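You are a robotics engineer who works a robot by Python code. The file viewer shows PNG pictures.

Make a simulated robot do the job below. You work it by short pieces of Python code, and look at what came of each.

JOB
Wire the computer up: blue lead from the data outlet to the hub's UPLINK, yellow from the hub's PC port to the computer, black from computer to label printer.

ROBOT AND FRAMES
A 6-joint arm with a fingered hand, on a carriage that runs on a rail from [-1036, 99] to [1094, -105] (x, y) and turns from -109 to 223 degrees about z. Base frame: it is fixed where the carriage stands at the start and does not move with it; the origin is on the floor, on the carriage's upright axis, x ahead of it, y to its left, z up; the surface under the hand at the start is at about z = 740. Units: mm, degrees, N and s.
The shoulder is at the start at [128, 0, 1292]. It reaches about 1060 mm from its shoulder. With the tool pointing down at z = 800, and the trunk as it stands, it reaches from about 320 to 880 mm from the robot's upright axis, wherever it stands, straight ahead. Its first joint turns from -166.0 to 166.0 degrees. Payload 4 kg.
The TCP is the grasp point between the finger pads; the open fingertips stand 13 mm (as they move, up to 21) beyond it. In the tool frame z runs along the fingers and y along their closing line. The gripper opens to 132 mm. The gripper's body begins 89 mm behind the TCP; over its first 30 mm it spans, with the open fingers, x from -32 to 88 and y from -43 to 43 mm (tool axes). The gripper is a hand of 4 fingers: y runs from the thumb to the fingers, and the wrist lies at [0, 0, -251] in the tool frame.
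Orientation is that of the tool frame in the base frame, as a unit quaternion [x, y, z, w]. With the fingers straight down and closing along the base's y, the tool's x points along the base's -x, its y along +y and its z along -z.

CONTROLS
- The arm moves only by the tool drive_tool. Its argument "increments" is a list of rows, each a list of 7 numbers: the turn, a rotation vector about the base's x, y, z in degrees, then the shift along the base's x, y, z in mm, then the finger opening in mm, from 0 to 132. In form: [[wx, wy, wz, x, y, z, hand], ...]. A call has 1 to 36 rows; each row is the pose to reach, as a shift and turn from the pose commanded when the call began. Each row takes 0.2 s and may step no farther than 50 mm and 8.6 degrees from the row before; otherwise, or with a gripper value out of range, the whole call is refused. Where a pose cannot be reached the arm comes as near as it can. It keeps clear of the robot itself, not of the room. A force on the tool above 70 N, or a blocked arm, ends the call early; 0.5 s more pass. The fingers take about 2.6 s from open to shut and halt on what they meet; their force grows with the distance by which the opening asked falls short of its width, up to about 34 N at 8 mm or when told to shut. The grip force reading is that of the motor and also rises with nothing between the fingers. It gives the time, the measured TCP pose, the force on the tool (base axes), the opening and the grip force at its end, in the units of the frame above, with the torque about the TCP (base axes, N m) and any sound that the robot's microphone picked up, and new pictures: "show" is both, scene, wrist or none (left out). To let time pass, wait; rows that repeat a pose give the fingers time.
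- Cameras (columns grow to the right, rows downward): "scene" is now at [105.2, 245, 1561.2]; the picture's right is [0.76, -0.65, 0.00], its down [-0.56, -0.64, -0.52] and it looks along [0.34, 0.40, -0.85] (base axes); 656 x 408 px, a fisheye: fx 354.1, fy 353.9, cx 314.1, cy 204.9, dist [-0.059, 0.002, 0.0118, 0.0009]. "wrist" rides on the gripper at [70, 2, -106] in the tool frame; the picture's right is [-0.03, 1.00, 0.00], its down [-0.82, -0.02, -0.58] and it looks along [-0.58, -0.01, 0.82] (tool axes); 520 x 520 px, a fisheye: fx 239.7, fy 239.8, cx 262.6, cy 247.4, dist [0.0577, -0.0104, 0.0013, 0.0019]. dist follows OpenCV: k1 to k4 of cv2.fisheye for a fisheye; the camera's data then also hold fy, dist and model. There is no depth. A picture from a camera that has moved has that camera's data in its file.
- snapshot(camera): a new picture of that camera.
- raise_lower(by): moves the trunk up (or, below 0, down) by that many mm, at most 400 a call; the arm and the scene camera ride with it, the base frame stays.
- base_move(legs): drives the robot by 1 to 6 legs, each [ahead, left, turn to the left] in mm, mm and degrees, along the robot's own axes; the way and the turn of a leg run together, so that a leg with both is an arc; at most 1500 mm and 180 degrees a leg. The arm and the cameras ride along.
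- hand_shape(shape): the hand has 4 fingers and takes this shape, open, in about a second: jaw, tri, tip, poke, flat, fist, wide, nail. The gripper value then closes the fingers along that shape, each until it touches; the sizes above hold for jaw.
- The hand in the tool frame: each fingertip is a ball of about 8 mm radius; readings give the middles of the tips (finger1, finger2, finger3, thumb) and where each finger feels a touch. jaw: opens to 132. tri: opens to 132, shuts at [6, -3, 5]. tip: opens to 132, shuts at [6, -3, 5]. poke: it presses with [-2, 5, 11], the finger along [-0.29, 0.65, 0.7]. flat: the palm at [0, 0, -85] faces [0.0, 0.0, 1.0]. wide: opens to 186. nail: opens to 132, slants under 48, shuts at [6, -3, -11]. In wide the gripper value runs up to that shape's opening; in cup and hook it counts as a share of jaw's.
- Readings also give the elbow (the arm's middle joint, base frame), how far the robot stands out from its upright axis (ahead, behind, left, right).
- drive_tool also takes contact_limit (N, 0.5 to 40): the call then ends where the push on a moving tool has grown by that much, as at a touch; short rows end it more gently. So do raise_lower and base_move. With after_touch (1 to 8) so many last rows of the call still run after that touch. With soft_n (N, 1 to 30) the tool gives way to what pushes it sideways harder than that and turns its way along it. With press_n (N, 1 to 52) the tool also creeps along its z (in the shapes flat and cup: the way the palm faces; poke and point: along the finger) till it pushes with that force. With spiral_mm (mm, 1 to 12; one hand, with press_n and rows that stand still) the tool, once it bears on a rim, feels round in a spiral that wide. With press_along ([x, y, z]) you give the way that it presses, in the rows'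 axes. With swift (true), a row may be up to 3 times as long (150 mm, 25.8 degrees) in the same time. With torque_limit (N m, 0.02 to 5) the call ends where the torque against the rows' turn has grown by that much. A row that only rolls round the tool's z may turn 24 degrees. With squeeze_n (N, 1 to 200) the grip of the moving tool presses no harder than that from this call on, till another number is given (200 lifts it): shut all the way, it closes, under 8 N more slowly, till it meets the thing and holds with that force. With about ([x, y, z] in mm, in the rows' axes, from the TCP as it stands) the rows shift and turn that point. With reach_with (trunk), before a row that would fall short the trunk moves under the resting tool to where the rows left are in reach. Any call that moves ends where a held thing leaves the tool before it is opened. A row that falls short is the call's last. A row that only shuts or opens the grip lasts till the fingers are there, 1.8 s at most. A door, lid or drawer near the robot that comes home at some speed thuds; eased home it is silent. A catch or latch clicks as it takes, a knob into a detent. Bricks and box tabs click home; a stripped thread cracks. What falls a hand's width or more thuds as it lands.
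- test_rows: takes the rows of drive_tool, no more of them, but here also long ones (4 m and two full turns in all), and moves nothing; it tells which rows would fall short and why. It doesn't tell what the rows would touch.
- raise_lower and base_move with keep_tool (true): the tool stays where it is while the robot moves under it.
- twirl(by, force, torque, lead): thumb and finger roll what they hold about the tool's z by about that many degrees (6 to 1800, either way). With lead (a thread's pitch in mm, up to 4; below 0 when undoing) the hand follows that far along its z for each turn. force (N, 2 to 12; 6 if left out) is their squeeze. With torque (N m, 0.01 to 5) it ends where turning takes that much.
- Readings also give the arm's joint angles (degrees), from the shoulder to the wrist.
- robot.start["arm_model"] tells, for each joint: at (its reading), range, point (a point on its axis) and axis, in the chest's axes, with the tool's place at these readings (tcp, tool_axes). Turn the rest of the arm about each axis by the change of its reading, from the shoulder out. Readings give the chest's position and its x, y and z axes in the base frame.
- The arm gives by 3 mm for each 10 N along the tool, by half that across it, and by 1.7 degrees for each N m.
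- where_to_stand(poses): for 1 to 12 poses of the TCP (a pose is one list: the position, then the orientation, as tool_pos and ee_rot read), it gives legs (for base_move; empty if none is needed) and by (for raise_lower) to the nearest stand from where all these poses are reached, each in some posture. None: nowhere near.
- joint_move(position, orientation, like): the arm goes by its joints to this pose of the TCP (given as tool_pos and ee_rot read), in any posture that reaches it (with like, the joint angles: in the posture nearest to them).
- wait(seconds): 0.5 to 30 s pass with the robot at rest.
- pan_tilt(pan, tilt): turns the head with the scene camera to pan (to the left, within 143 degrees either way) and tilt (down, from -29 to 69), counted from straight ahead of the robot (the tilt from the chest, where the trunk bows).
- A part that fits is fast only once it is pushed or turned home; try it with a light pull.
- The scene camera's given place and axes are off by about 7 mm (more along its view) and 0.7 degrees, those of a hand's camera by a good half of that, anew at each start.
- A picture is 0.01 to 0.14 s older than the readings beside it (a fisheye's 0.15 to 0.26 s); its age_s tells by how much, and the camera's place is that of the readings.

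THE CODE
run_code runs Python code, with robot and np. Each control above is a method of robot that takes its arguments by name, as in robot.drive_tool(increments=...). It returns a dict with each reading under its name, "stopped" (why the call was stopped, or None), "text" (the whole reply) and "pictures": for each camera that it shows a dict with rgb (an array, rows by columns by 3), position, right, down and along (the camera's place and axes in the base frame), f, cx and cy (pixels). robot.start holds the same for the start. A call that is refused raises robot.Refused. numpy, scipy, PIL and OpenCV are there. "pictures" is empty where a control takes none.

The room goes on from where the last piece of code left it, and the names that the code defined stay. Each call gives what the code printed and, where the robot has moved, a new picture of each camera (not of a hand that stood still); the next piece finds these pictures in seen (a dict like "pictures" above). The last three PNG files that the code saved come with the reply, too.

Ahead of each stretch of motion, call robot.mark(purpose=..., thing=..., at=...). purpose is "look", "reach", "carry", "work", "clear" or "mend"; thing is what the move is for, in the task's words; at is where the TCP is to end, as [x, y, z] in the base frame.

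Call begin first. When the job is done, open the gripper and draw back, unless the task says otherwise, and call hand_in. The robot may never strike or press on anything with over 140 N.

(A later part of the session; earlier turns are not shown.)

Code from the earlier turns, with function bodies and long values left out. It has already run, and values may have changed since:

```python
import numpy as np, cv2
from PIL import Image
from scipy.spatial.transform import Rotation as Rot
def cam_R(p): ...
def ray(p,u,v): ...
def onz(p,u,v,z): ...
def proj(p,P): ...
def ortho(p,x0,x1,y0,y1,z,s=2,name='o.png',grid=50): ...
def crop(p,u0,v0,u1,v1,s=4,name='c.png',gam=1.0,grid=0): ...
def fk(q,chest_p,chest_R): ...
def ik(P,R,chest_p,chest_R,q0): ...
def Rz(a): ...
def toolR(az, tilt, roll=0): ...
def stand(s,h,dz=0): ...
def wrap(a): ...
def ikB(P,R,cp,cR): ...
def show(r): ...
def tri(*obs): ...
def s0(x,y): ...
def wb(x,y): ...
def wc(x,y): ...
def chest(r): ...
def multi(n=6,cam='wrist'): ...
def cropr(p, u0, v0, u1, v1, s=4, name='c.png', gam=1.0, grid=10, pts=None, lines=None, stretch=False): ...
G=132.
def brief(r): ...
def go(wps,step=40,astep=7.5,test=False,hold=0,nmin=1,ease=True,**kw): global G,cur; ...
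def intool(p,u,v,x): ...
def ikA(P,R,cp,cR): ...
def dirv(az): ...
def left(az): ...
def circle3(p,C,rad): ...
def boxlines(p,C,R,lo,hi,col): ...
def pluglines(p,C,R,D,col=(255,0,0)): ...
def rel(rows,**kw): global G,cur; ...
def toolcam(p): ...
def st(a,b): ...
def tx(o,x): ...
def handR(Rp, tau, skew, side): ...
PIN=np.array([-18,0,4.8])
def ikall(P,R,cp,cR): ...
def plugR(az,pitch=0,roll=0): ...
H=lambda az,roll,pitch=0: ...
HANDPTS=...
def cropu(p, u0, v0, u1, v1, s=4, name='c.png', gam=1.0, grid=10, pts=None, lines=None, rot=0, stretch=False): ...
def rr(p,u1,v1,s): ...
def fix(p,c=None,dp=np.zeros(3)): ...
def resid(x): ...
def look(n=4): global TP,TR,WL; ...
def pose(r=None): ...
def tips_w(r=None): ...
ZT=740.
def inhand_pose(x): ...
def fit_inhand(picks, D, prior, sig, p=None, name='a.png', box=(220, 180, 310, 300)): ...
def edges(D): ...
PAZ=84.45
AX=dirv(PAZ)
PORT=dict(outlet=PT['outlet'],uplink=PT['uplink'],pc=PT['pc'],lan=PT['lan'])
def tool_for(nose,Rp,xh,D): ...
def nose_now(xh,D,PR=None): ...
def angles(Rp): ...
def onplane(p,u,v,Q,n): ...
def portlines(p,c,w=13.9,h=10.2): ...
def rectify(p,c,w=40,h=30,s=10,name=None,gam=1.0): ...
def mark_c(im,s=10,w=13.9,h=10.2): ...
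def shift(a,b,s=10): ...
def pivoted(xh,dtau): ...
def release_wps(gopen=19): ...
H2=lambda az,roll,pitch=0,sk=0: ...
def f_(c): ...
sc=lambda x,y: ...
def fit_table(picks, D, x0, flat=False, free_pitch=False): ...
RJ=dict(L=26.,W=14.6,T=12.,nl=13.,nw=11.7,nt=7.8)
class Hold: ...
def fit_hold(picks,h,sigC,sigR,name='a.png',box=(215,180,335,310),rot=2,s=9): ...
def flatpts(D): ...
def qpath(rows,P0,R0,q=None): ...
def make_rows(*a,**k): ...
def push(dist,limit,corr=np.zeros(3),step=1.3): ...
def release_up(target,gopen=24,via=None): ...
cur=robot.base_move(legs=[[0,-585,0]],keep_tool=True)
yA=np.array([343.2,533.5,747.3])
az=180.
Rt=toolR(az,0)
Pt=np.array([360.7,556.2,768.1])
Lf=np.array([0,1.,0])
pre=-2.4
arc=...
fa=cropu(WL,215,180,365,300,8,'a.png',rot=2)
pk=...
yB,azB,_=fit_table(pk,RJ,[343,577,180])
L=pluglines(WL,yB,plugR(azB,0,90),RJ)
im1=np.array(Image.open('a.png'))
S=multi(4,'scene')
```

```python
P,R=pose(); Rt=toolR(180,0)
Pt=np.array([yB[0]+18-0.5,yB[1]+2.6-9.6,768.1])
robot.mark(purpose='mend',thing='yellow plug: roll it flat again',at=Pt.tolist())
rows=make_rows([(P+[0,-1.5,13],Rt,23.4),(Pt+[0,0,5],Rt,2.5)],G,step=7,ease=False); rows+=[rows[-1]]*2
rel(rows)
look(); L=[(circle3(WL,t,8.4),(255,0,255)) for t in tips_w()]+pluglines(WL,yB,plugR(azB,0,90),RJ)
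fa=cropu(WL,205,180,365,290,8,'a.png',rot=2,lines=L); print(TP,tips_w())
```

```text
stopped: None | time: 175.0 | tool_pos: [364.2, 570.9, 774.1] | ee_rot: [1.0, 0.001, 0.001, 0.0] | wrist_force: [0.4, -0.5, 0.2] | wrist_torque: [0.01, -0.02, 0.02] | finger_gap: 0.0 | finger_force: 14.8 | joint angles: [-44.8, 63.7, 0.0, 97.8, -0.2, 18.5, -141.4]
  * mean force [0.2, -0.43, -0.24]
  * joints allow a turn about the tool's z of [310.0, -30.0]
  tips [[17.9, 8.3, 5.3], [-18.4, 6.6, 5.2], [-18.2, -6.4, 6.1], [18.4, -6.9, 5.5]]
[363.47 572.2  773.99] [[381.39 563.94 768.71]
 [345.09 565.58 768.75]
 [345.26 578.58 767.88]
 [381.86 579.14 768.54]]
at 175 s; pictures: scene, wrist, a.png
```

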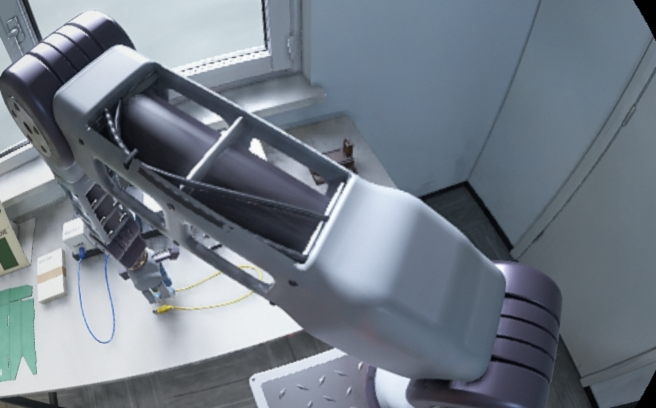

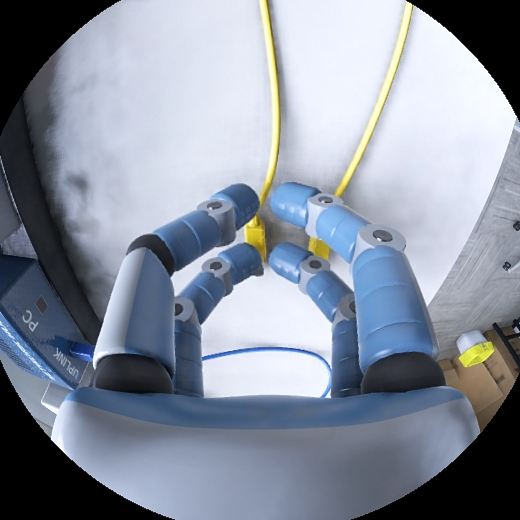

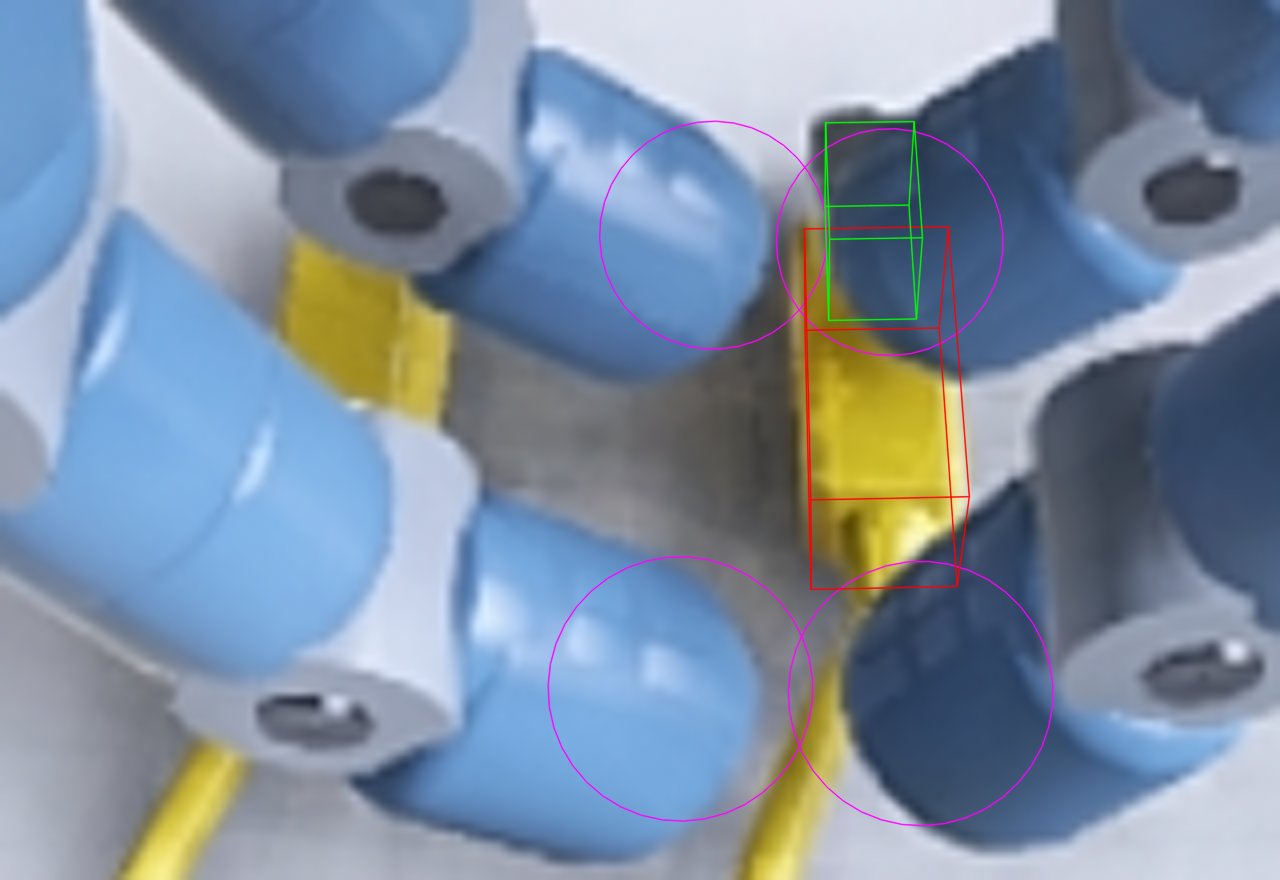

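```python
robot.mark(purpose='work',thing='yellow plug: roll it flat',at=(Pt+[0,24,-2]).tolist())
rel([[0,0,0,0,-1.5,-2,G],[0,0,0,0,-2.1,-4,G]]+[[0,0,0,0,-2.1,-z_,G] for z_ in (5.5,6.7,7.6,7.6,7.6)])
look(); print(TP); fa=cropu(WL,205,190,305,290,8,'a.png',rot=2)
if 2<cur['mean force'][2]<9:
    rel([[0,0,0,0,y_,z_,G] for y_,z_ in ((2,0.2),(5,0.4),(8,0.4),(11,0.2),(13,0),(13,0),(13,0))])
    look(); print(TP); fa=cropu(WL,205,190,305,290,8,'b.png',rot=2)
```

```text
stopped: None | time: 176.6 | tool_pos: [363.8, 569.3, 767.0] | ee_rot: [1.0, 0.001, 0.0, -0.001] | wrist_force: [0.0, 0.0, 2.2] | wrist_torque: [-0.01, 0.06, -0.04] | finger_gap: 0.0 | finger_force: 33.5 | joint angles: [-44.9, 64.5, 0.0, 97.6, -0.1, 17.9, -141.4]
  * mean force [-0.19, 0.22, 2.42]
  * joints allow a turn about the tool's z of [310.0, -30.0]
  tips [[18.4, 4.5, 3.9], [-17.9, 4.6, 4.3], [-18.0, -4.3, 3.1], [17.7, -4.3, 4.3]]
[363.28 570.26 768.28]
stopped: None | time: 178.1 | tool_pos: [362.7, 582.3, 767.1] | ee_rot: [1.0, 0.0, 0.0, 0.0] | wrist_force: [0.1, -1.0, 3.3] | wrist_torque: [-0.02, 0.04, 0.02] | finger_gap: 0.0 | finger_force: 33.8 | joint angles: [-44.1, 65.1, 0.0, 95.4, 0.2, 19.4, -142.4]
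  * mean force [0.03, -1.07, 2.77]
  * joints allow a turn about the tool's z of [310.0, -30.0]
  tips [[18.4, 4.5, 3.9], [-18.3, 4.8, 5.1], [-18.0, -4.3, 3.1], [17.7, -4.3, 4.3]]
[362.86 583.76 767.23]
at 178 s; pictures: scene, wrist, a.png, b.png
```

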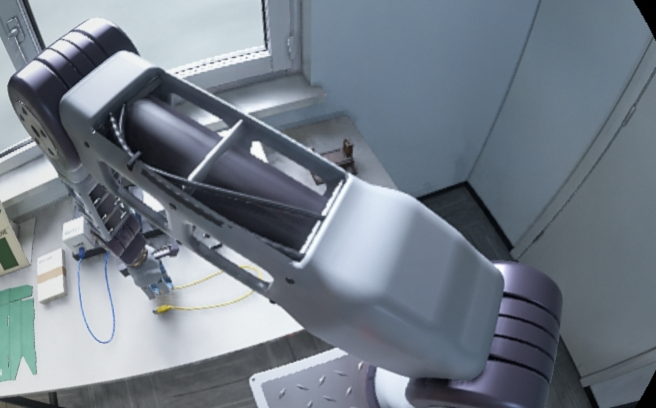

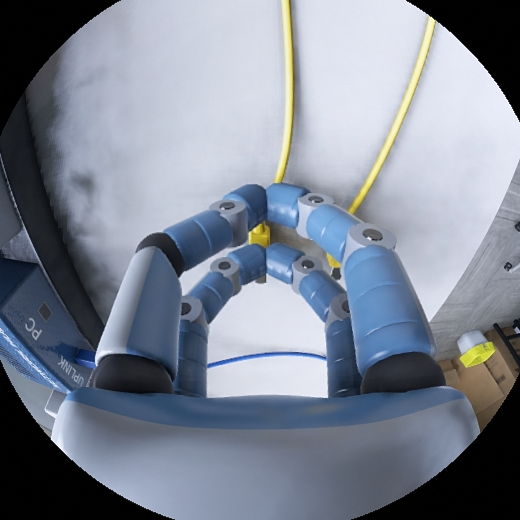

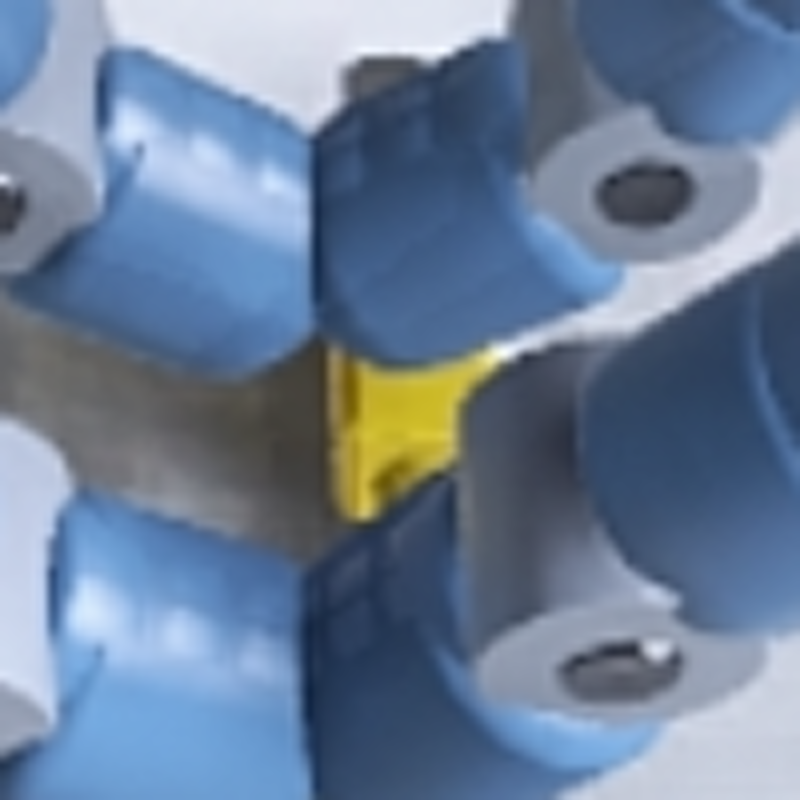

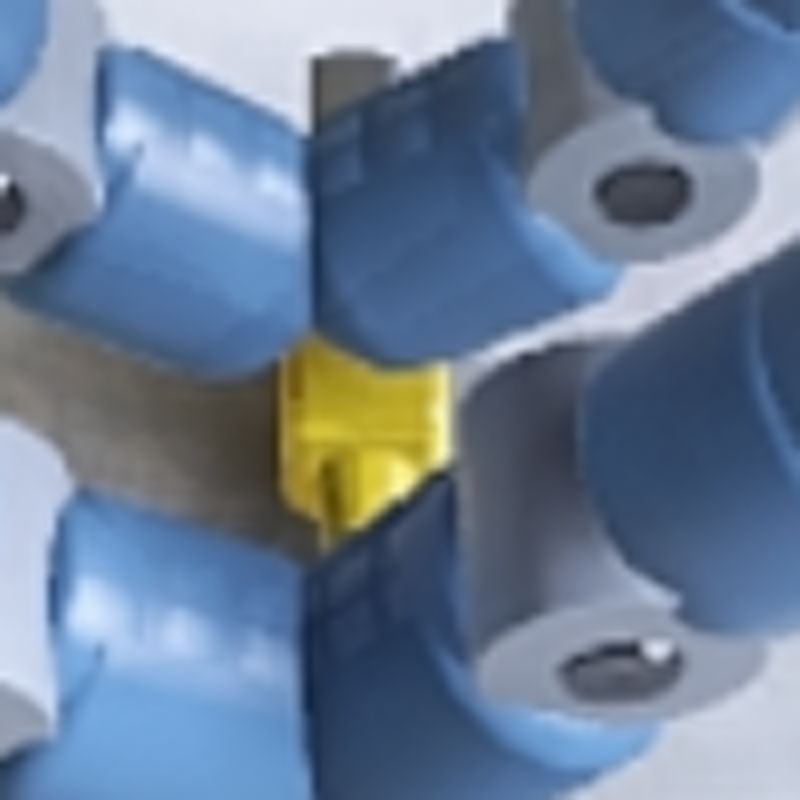

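```python
robot.mark(purpose='mend',thing='yellow plug: roll it flat again',at=[363,580.5,772])
rel([[0,0,0,0,0,4.5,0],[0,0,0,0,-1.5,5.5,6],[0,0,0,0,-3,5.5,6],[0,0,0,0,-3,5.5,6],[0,0,0,0,-3,5.5,6]])
look(); L=[(circle3(WL,t,8.4),(255,0,255)) for t in tips_w()]+pluglines(WL,np.array([345.5,586,747.3]),plugR(180,0,90),RJ)
fa=cropu(WL,215,190,305,290,11,'a.png',rot=2,lines=L); print(TP,tips_w())
```

```text
stopped: None | time: 179.3 | tool_pos: [363.7, 579.6, 772.8] | ee_rot: [1.0, -0.002, 0.0, -0.001] | wrist_force: [0.2, 0.6, 0.7] | wrist_torque: [0.01, 0.02, 0.02] | finger_gap: 5.8 | finger_force: 0.0 | joint angles: [-44.3, 64.4, 0.0, 96.3, 0.0, 19.2, -141.7]
  * mean force [-0.15, -0.25, -0.05]
  * joints allow a turn about the tool's z of [310.0, -30.0]
  tips [[17.7, 11.5, 4.8], [-17.9, 11.2, 6.2], [-18.3, -9.1, 5.1], [18.2, -11.1, 4.7]]
[363.58 579.71 771.79] [[381.22 568.12 766.96]
 [345.62 568.6  765.6 ]
 [345.31 588.9  766.72]
 [381.82 590.72 767.07]]
at 179 s; pictures: scene, wrist, a.png
```

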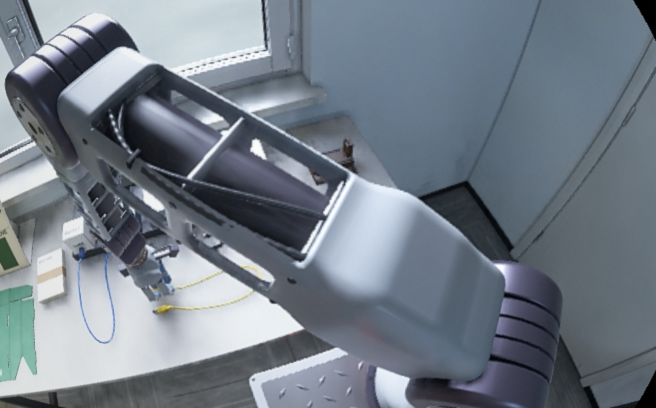

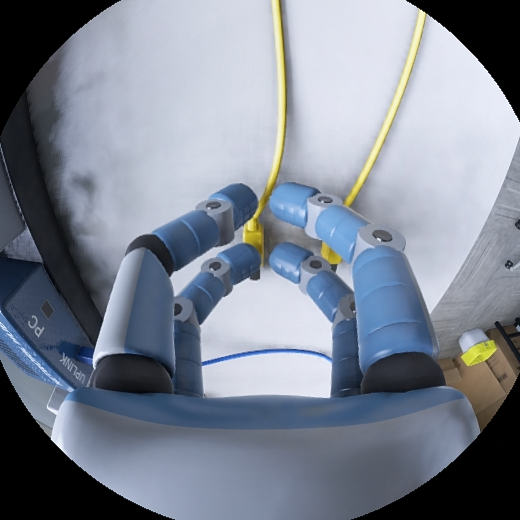

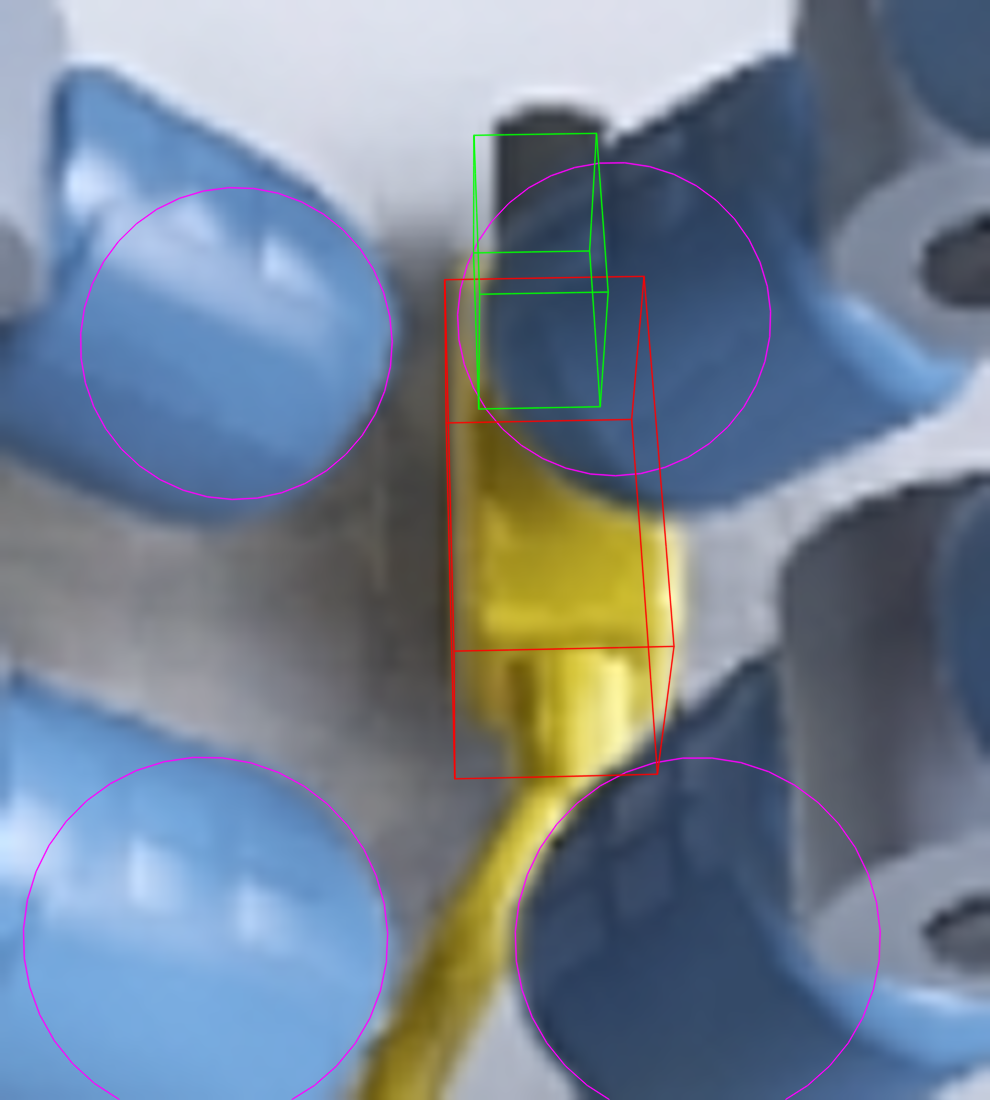

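```python
robot.mark(purpose='work',thing='yellow plug: roll it flat',at=[362.5,605,765])
z0=-4.3; y0=1.6
rel([[0,0,0,-0.5,y0,-2.5,G]]+[[0,0,0,-1,y0+y_,z0+z_,G] for y_,z_ in ((0,-0.3),(0,-1.8),(2,-2.0),(5,-2.4),(8,-3.2),(11,-3.8),(14,-4.0),(14,-4.0),(14,-4.0))])
look(); fa=cropu(WL,215,190,305,290,11,'a.png',rot=2); print(TP)
```

```text
stopped: None | time: 181.8 | tool_pos: [362.3, 594.6, 764.6] | ee_rot: [1.0, -0.002, 0.0, -0.001] | wrist_force: [0.5, 0.3, -0.2] | wrist_torque: [-0.02, -0.02, 0.03] | finger_gap: 6.8 | finger_force: 0.0 | joint angles: [-43.4, 66.1, 0.0, 93.2, 0.0, 20.7, -142.6]
  * mean force [-0.09, -0.01, 0.52]
  * touch [None, [-18.7, 5.9, 9.9], [-19.5, -6.5, 9.1], None]
  * joints allow a turn about the tool's z of [310.0, -30.0]
  tips [[17.7, 11.5, 4.8], [-19.0, 12.6, 5.8], [-18.0, -13.2, 6.0], [18.2, -11.1, 4.7]]
[363.   596.03 764.07]
at 182 s; pictures: scene, wrist, a.png
```

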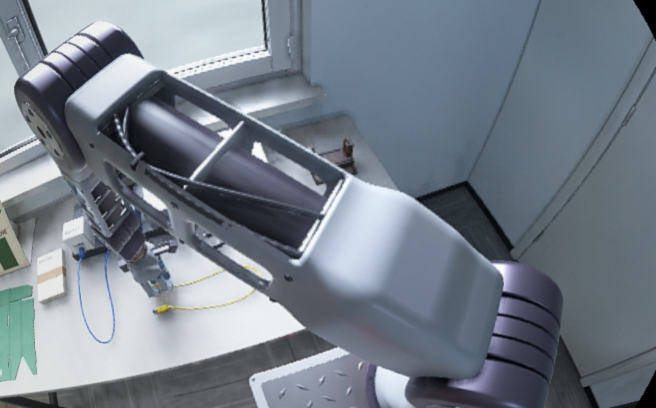

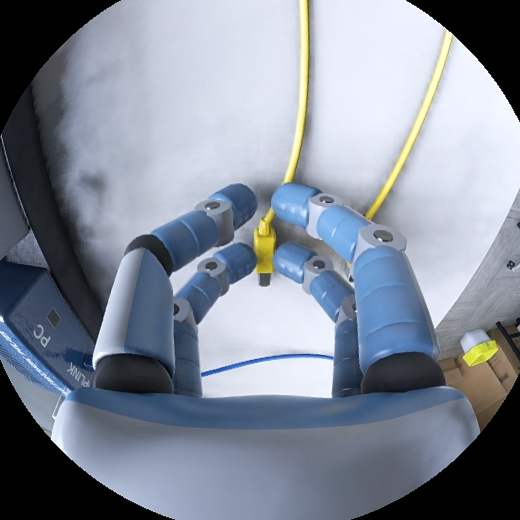

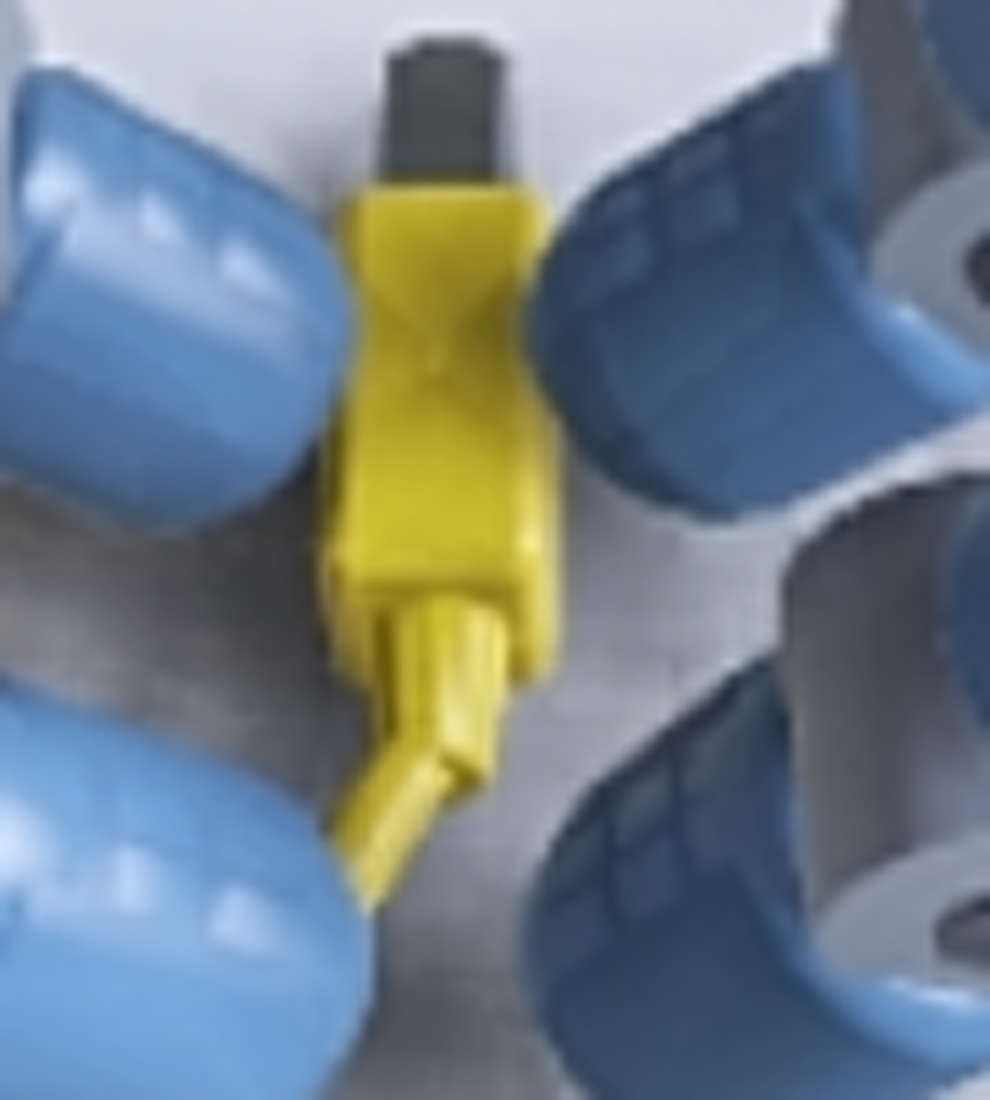

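```python
robot.mark(purpose='mend',thing='yellow plug: roll it flat with shut fingers',at=[362.5,603.5,770])
rel([[0,0,0,0,0,4,6],[0,0,0,0,2,7.5,6],[0,0,0,0,6,7.5,0],[0,0,0,0,7.8,7,0],[0,0,0,0,7.8,7,0],[0,0,0,0,7.8,7,0],[0,0,0,0,7.8,7,0]])
look(); L=[(circle3(WL,t,8.4),(255,0,255)) for t in tips_w()]+pluglines(WL,np.array([344.5,595.7,747.3]),plugR(180,0,90),RJ)
fa=cropu(WL,225,190,315,290,11,'a.png',rot=2,lines=L); print(TP,tips_w())
```

```text
stopped: None | time: 183.5 | tool_pos: [362.9, 602.1, 771.3] | ee_rot: [1.0, -0.002, 0.0, -0.001] | wrist_force: [-0.2, -0.5, 0.7] | wrist_torque: [-0.03, -0.03, -0.01] | finger_gap: 0.0 | finger_force: 34.2 | joint angles: [-42.9, 65.7, 0.0, 92.3, 0.0, 21.9, -143.1]
  * mean force [0.16, -0.09, -0.01]
  * joints allow a turn about the tool's z of [310.0, -30.0]
  tips [[18.5, 5.7, 3.9], [-18.0, 4.1, 3.7], [-17.8, -4.4, 3.4], [17.9, -3.7, 4.5]]
[363.44 603.07 770.65] [[381.92 597.27 766.79]
 [345.43 599.06 766.91]
 [345.67 607.56 767.2 ]
 [381.37 606.67 766.18]]
at 184 s; pictures: scene, wrist, a.png
```

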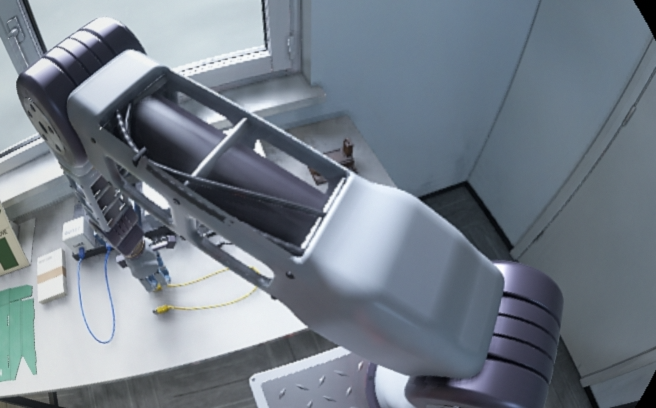

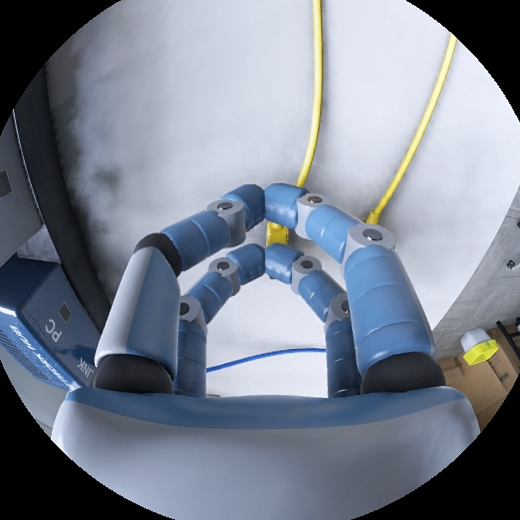

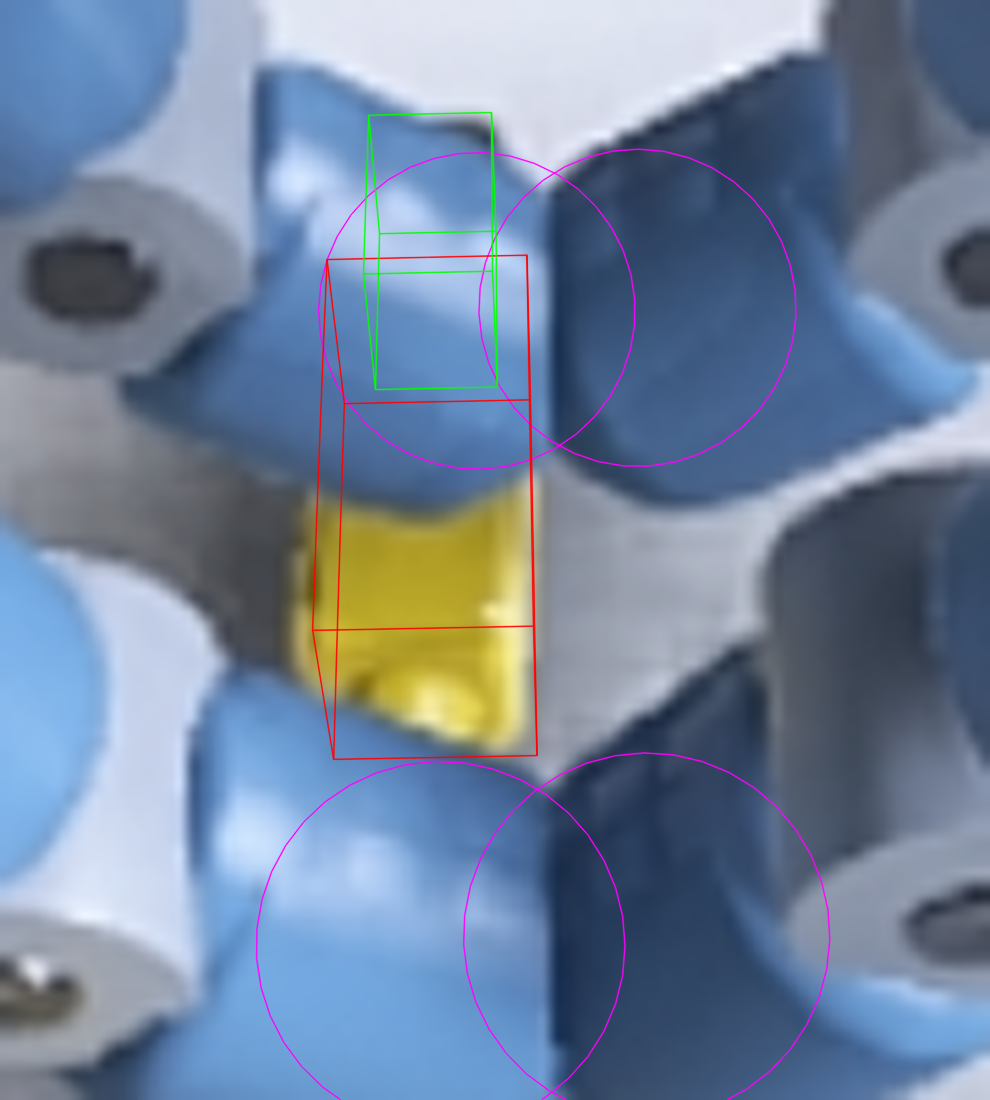

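```python
robot.mark(purpose='work',thing='yellow plug: roll it flat',at=[362.5,626,764])
z0=-3.7
rel([[0,0,0,0,-0.3,-2.5,G]]+[[0,0,0,0,y_-0.3,z0+z_,G] for y_,z_ in ((0,-0.5),(0,-1.8),(2,-1.6),(5,-1.3),(8,-1.4),(11,-1.8),(12.5,-2.1),(12.5,-2.1),(12.5,-2.1))])
look(); fa=cropu(WL,225,190,315,290,11,'a.png',rot=2); print(TP)
```

```text
stopped: None | time: 185.6 | tool_pos: [362.8, 615.0, 764.7] | ee_rot: [1.0, -0.002, 0.0, -0.001] | wrist_force: [-0.2, 0.2, 0.4] | wrist_torque: [-0.03, -0.02, 0.02] | finger_gap: 0.0 | finger_force: 34.2 | joint angles: [-42.2, 67.1, 0.0, 89.7, 0.0, 23.2, -143.8]
  * mean force [-0.22, 0.26, -0.04]
  * joints allow a turn about the tool's z of [310.0, -30.0]
  tips [[18.5, 5.7, 3.9], [-18.0, 4.1, 3.7], [-17.8, -4.4, 3.4], [17.9, -3.7, 4.5]]
[364.32 615.09 763.86]
at 186 s; pictures: scene, wrist, a.png
```

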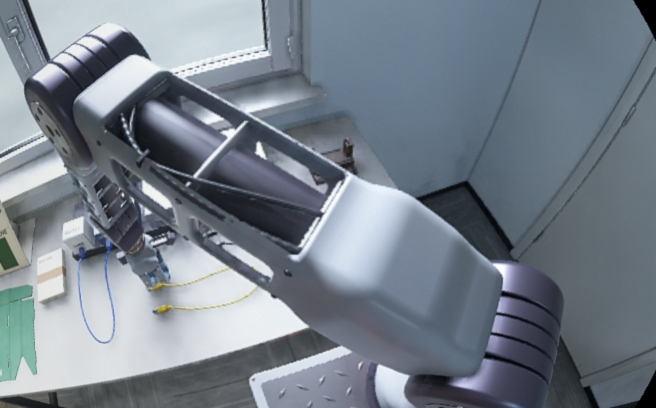

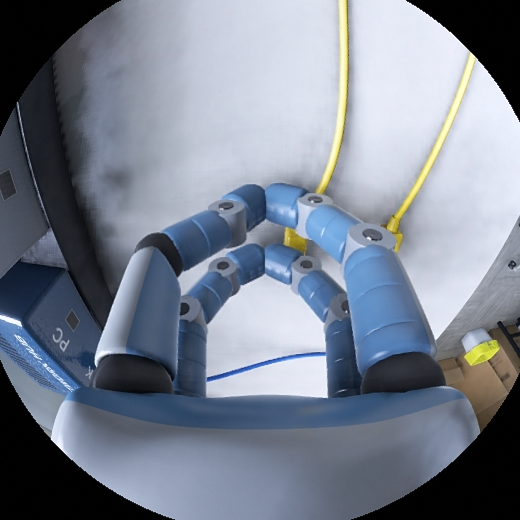

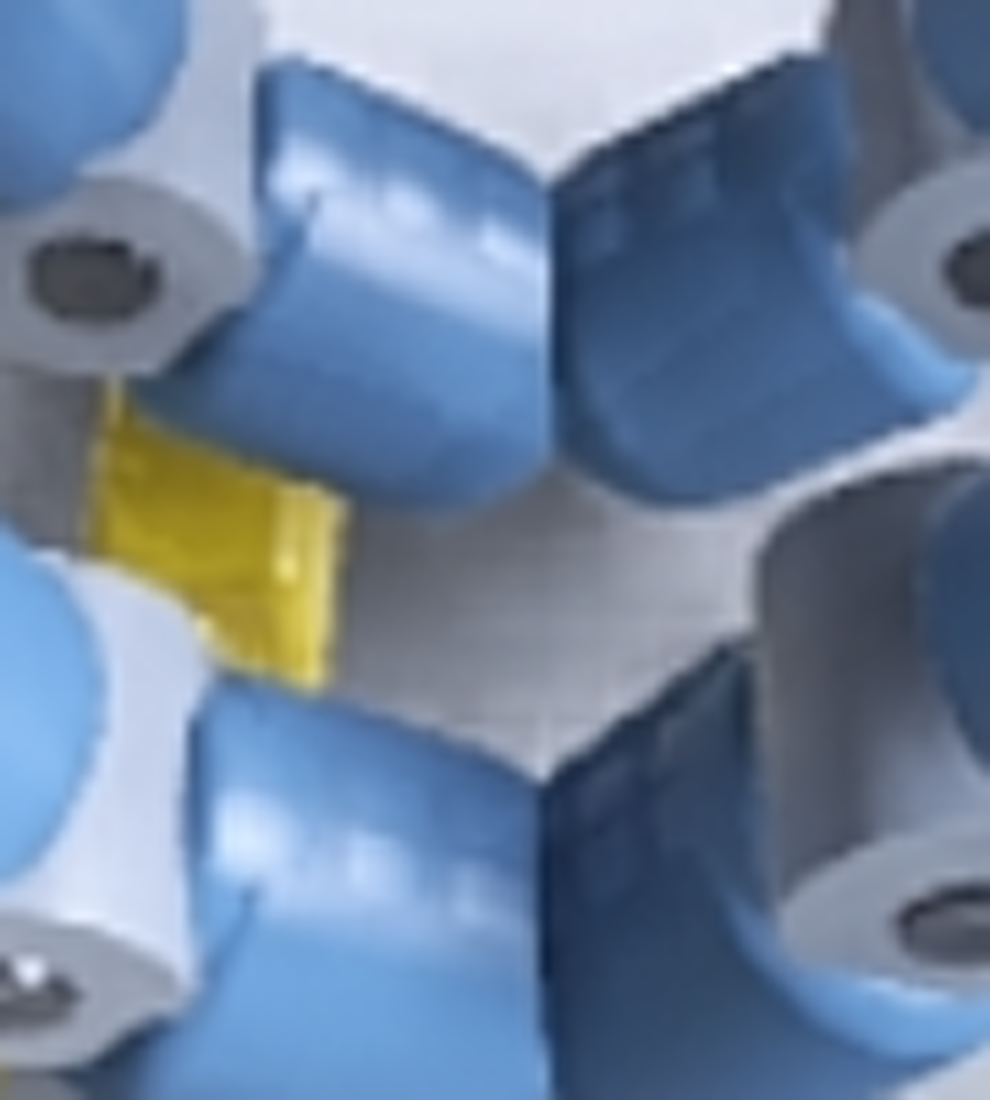

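```python
XN=np.array([-17.6,-0.9,12.7,76,2.0,0.])
USBP=np.array([518.2,735.0,789.]); PRNP=np.array([651.8,722.0,789.])
def poses_X():
    out=[('yB',*(lambda R_:(np.array([351,596,749.])-R_@PIN,R_))(H(180,90))),('kA',*(lambda R_:(np.array([540,637,749.])-R_@PIN,R_))(H(180,90)))]
    for nm,p_ in (('pc',PORT['pc']),('lan',PORT['lan']),('usb',USBP),('prn',PRNP)):
        out.append((nm+'-62',*tool_for(p_-AX*62+[0,0,18],plugR(PAZ,-4,180),XN,RJ))); out.append((nm,*tool_for(p_+AX*13,plugR(PAZ,-3,180),XN,RJ)))
    return out
for s,dz,dy in ((200,-75,71),(330,-75,71),(686,-75,71),(686,0,0),(800,-75,71),(800,0,0),(900,-75,71)):
    cp,cR=stand(s,84,dz); cp[1]+=dy; print('s',s,dz)
    for nm,P_,R_ in poses_X():
        qb,qa,e=ikall(P_,R_,cp,cR); print('  ',nm.ljust(7),qa.round(0)[[0,1,3]],'A',qa.round(0)[4:],'B',qb.round(0)[4:],round(e,1))
```

```text
s 200 -75
   yB      [39. 88. 81.] A [ 53.  82. -81.] B [-127.  -82.   99.] 0.0
   kA      [ 48. 112.  15.] A [ 50. 113. -51.] B [-130. -113.  129.] 0.0
   pc-62   [ 27.  89. 120.] A [137. 106. -18.] B [ -43. -106.  162.] 0.0
   pc      [ 21.  89. 109.] A [144. 100. -10.] B [ -36. -100.  170.] 0.0
   lan-62  [ 43.  87. 113.] A [123.  95. -15.] B [-57. -95. 165.] 0.0
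   lan     [ 35.  88. 102.] A [130.  92.  -7.] B [-50. -92. 173.] 0.0
   usb-62  [ 53.  85. 103.] A [113.  87.  -6.] B [-67. -87. 174.] 0.0
   usb     [46. 88. 92.] A [120.  86.   1.] B [ -60.  -86. -179.] 0.0
   prn-62  [62. 87. 84.] A [103.  82.  11.] B [ -77.  -82. -169.] 0.0
   prn     [55. 92. 72.] A [108.  80.  16.] B [ -72.  -80. -164.] 0.0
s 330 -75
   yB      [27. 86. 95.] A [ 67.  76. -91.] B [-113.  -76.   89.] 0.0
   kA      [40. 93. 63.] A [ 52.  91. -70.] B [-128.  -91.  110.] 0.0
   pc-62   [ -1.  91. 123.] A [165. 117.  -7.] B [ -15. -117.  173.] 0.0
   pc      [ -1.  90. 112.] A [166. 107.  -4.] B [ -14. -107.  176.] 0.0
   lan-62  [ 22.  90. 121.] A [141. 109. -17.] B [ -39. -109.  163.] 0.0
   lan     [ 17.  90. 110.] A [148. 102.  -9.] B [ -32. -102.  171.] 0.0
   usb-62  [ 39.  87. 116.] A [126.  98. -17.] B [-54. -98. 163.] 0.0
   usb     [ 32.  89. 105.] A [134.  94.  -8.] B [-46. -94. 172.] 0.0
   prn-62  [ 53.  85. 103.] A [113.  87.  -6.] B [-67. -87. 174.] 0.0
   prn     [46. 88. 92.] A [120.  85.   1.] B [ -60.  -85. -179.] 0.0
s 686 -75
   yB      [-20.  86.  99.] A [115.  78. -95.] B [-65. -78.  85.] 0.0
   kA      [ 4. 86. 93.] A [ 90.  76. -89.] B [-90. -76.  91.] 0.0
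   pc-62   [-56.  85. 100.] A [-139.   88.    5.] B [  41.  -88. -175.] 0.0
   pc      [-49.  89.  89.] A [-146.   83.   -0.] B [ 34. -83. 180.] 0.0
   lan-62  [-47.  86. 111.] A [-148.   99.   11.] B [  32.  -99. -169.] 0.0
   lan     [-39.  88. 100.] A [-156.   93.    5.] B [  24.  -93. -175.] 0.0
   usb-62  [-33.  89. 119.] A [-161.  110.   10.] B [  19. -110. -170.] 0.0
   usb     [-26.  89. 108.] A [-168.  102.    5.] B [  12. -102. -175.] 0.0
   prn-62  [ -5.  91. 123.] A [170. 118.  -4.] B [ -10. -118.  176.] 0.0
   prn     [ -4.  90. 112.] A [169. 107.  -3.] B [ -11. -107.  177.] 0.0
s 686 0
   yB      [-18.  98.  75.] A [110.  73. -83.] B [-70. -73.  97.] 0.0
   kA      [ 3. 99. 67.] A [ 88.  76. -76.] B [-92. -76. 104.] 0.0
   pc-62   [-50.  96.  80.] A [-145.   81.   -1.] B [ 35. -81. 179.] 0.0
   pc      [-44. 101.  65.] A [-150.   73.   -6.] B [ 30. -73. 174.] 0.0
   lan-62  [-40.  95.  92.] A [-155.   91.    5.] B [  25.  -91. -175.] 0.0
   lan     [-34.  99.  79.] A [-160.   83.    0.] B [  20.  -83. -180.] 0.0
   usb-62  [-28.  96. 100.] A [-167.  100.    5.] B [  13. -100. -175.] 0.0
   usb     [-23.  98.  86.] A [-172.   90.    2.] B [   8.  -90. -178.] 0.0
   prn-62  [ -5.  97. 104.] A [171. 105.  -2.] B [  -9. -105.  178.] 0.0
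   prn     [-4. 99. 91.] A [170.  95.  -0.] B [-10. -95. 180.] 0.0
s 800 -75
   yB      [-33.  87.  91.] A [126.  74. -88.] B [-54. -74.  92.] 0.0
   kA      [-10.  86.  92.] A [103.  76. -89.] B [-77. -76.  91.] 0.0
   pc-62   [-63.  87.  83.] A [-130.   78.   -6.] B [ 50. -78. 174.] 0.0
   pc      [-56.  92.  71.] A [-136.   73.  -10.] B [ 44. -73. 170.] 0.0
   lan-62  [-57.  85.  99.] A [-138.   87.    4.] B [  42.  -87. -176.] 0.0
   lan     [-50.  89.  88.] A [-145.   82.   -1.] B [ 35. -82. 179.] 0.0
   usb-62  [-48.  86. 110.] A [-146.   97.   10.] B [  34.  -97. -170.] 0.0
   usb     [-41.  88.  99.] A [-154.   92.    4.] B [  26.  -92. -176.] 0.0
   prn-62  [-29.  89. 120.] A [-164.  112.    9.] B [  16. -112. -171.] 0.0
   prn     [-23.  89. 109.] A [-171.  103.    4.] B [   9. -103. -176.] 0.0
s 800 0
   yB      [-29. 100.  65.] A [119.  68. -76.] B [-61. -68. 104.] 0.0
   kA      [-9. 99. 66.] A [ 99.  73. -75.] B [-81. -73. 105.] 0.0
   pc-62   [-57. 100.  60.] A [-134.   70.  -12.] B [ 46. -70. 168.] 0.0
   pc      [-51. 110.  39.] A [-137.   61.  -20.] B [ 43. -61. 160.] 0.0
   lan-62  [-50.  96.  79.] A [-144.   80.   -2.] B [ 36. -80. 178.] 0.0
   lan     [-44. 102.  64.] A [-149.   73.   -6.] B [ 31. -73. 174.] 0.0
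   usb-62  [-42.  95.  91.] A [-153.   90.    4.] B [  27.  -90. -176.] 0.0
   usb     [-36.  99.  77.] A [-159.   82.   -0.] B [ 21. -82. 180.] 0.0
   prn-62  [-25.  96. 101.] A [-170.  101.    4.] B [  10. -101. -176.] 0.0
   prn     [-20.  98.  88.] A [-174.   91.    2.] B [   6.  -91. -178.] 0.0
s 900 -75
   yB      [-42.  89.  79.] A [133.  67. -81.] B [-47. -67.  99.] 0.0
   kA      [-21.  87.  88.] A [114.  74. -85.] B [-66. -74.  95.] 0.0
   pc-62   [-67.  93.  61.] A [-122.   69.  -20.] B [ 58. -69. 160.] 0.0
   pc      [-61. 101.  45.] A [-125.   63.  -26.] B [ 55. -63. 154.] 0.0
   lan-62  [-63.  87.  83.] A [-130.   78.   -6.] B [ 50. -78. 174.] 0.0
   lan     [-56.  92.  72.] A [-136.   73.  -10.] B [ 44. -73. 170.] 0.0
   usb-62  [-57.  85.  98.] A [-138.   87.    4.] B [  42.  -87. -176.] 0.0
   usb     [-50.  89.  88.] A [-145.   82.   -1.] B [ 35. -82. 179.] 0.0
   prn-62  [-44.  86. 113.] A [-150.  101.   11.] B [  30. -101. -169.] 0.0
   prn     [-37.  88. 102.] A [-158.   95.    5.] B [  22.  -95. -175.] 0.0
at 186 s; pictures: none, as the robot has not moved
```

```python
cp,cR=chest(cur); P0,R0=pose(); Pl=P0+[0,-8,75]
q0,_=ik(Pl,R0,cp,cR,cur['joint angles'])
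yB=np.array([345,596,747.3]); Rg=H(180,90); pin=yB-dirv(180)*7.3; pin[2]=ZT+8.8
Ppre=pin-Rg@PIN-dirv(180)*30+[0,0,50]
qb,q1,e=ikall(Ppre,Rg,cp,cR); print(q0,q1,Ppre)
ok=True
for a in np.linspace(0,1,9):
    p_,R_=fk(q0+a*(q1-q0),cp,cR); W=p_+HANDPTS@R_.T; face=((W-PORT['pc'])@AX).max(); print(round(a,2),p_.round(0),W[:,2].min().round(0),face.round(0)); ok&=W[:,2].min()>770 and face<-25
if ok:
    robot.mark(purpose='mend',thing='yellow lead: change to a grip from behind',at=Ppre.tolist())
    go([(P0+[0,0,14],R0,10),(Pl,R0,24)],step=25)
    cur=robot.joint_move(position=Ppre.tolist(),orientation=Rot.from_matrix(Rg).as_quat().tolist(),like=q1.tolist()); brief(cur)
    robot.mark(purpose='reach',thing='yellow lead, first plug',at=Ppre.tolist())
    cur=robot.base_move(legs=[[0,485,0]],keep_tool=True); brief(cur); print(cur['robot x, y, heading'],cur['chest position'])
    look(); fa=cropu(WL,200,210,330,320,10,'a.png')
```

```text
[ -42.55   57.75    0.     95.86    0.02   26.32 -143.4 ] [-18.04  79.27   0.   106.58 113.02  78.23 -95.55] [382.6  595.95 817.43]
0.0 [364. 607. 839.] 826.0 -90.0
0.12 [393. 559. 813.] 794.0 -79.0
0.25 [403. 515. 800.] 774.0 -71.0
0.38 [397. 482. 797.] 765.0 -77.0
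0.5 [381. 467. 801.] 766.0 -91.0
0.62 [363. 474. 809.] 772.0 -83.0
0.75 [353. 501. 816.] 780.0 -87.0
0.88 [358. 545. 819.] 787.0 -102.0
1.0 [383. 596. 817.] 789.0 -105.0
at 186 s; pictures: none, as the robot has not moved
```

```python
Pl=P0+[0,-8,95]
robot.mark(purpose='mend',thing='yellow lead: change to a grip from behind',at=Ppre.tolist())
go([(P0+[0,0,14],R0,10),(Pl,R0,24)],step=28)
cur=robot.joint_move(position=Ppre.tolist(),orientation=Rot.from_matrix(Rg).as_quat().tolist(),like=q1.tolist()); brief(cur)
robot.mark(purpose='reach',thing='yellow lead, first plug',at=Ppre.tolist())
cur=robot.base_move(legs=[[0,485,0]],keep_tool=True); brief(cur); print(cur['robot x, y, heading'],cur['chest position'])
look(); fa=cropu(WL,200,210,330,320,10,'a.png')
```

```text
stopped: None | time: 187.1 | tool_pos: [362.1, 606.9, 861.5] | ee_rot: [1.0, -0.002, 0.0, -0.001] | wrist_force: [0.3, -0.8, 0.1] | wrist_torque: [0.01, -0.03, -0.01] | finger_gap: 23.5 | finger_force: 0.0 | joint angles: [-42.7, 55.4, 0.0, 96.5, 0.0, 28.0, -143.3]
  * joints allow a turn about the tool's z of [310.0, -30.0]
  tips [[18.0, 19.2, 5.2], [-18.3, 20.5, 4.4], [-18.3, -19.8, 4.3], [18.3, -19.0, 5.7]]
stopped: None | time: 190.4 | tool_pos: [383.4, 596.4, 818.6] | ee_rot: [0.07, 0.784, 0.054, -0.614] | wrist_force: [-0.2, -0.4, -1.0] | wrist_torque: [0.0, 0.01, 0.0] | finger_gap: 24.1 | finger_force: 0.0 | joint angles: [-18.0, 79.4, 0.0, 106.5, 113.1, 78.4, -95.5]
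  tips [[17.8, 19.7, 4.6], [-18.3, 20.5, 4.4], [-18.3, -19.8, 4.3], [18.3, -19.0, 5.7]]
stopped: None | time: 200.5 | tool_pos: [390.7, 595.1, 817.6] | ee_rot: [0.071, 0.784, 0.056, -0.614] | wrist_force: [0.2, -0.3, -0.4] | wrist_torque: [-0.04, -0.01, -0.01] | finger_gap: 24.1 | finger_force: 0.1 | joint angles: [40.7, 81.9, 0.0, 86.3, 51.5, 83.3, -80.5]
  tips [[17.8, 19.7, 4.6], [-18.3, 20.5, 4.4], [-18.3, -19.8, 4.3], [18.3, -19.0, 5.7]]
[210.6, -20.6, 83.9] [235.7, 181.9, 1217.3]
at 201 s; pictures: scene, wrist, a.png
```

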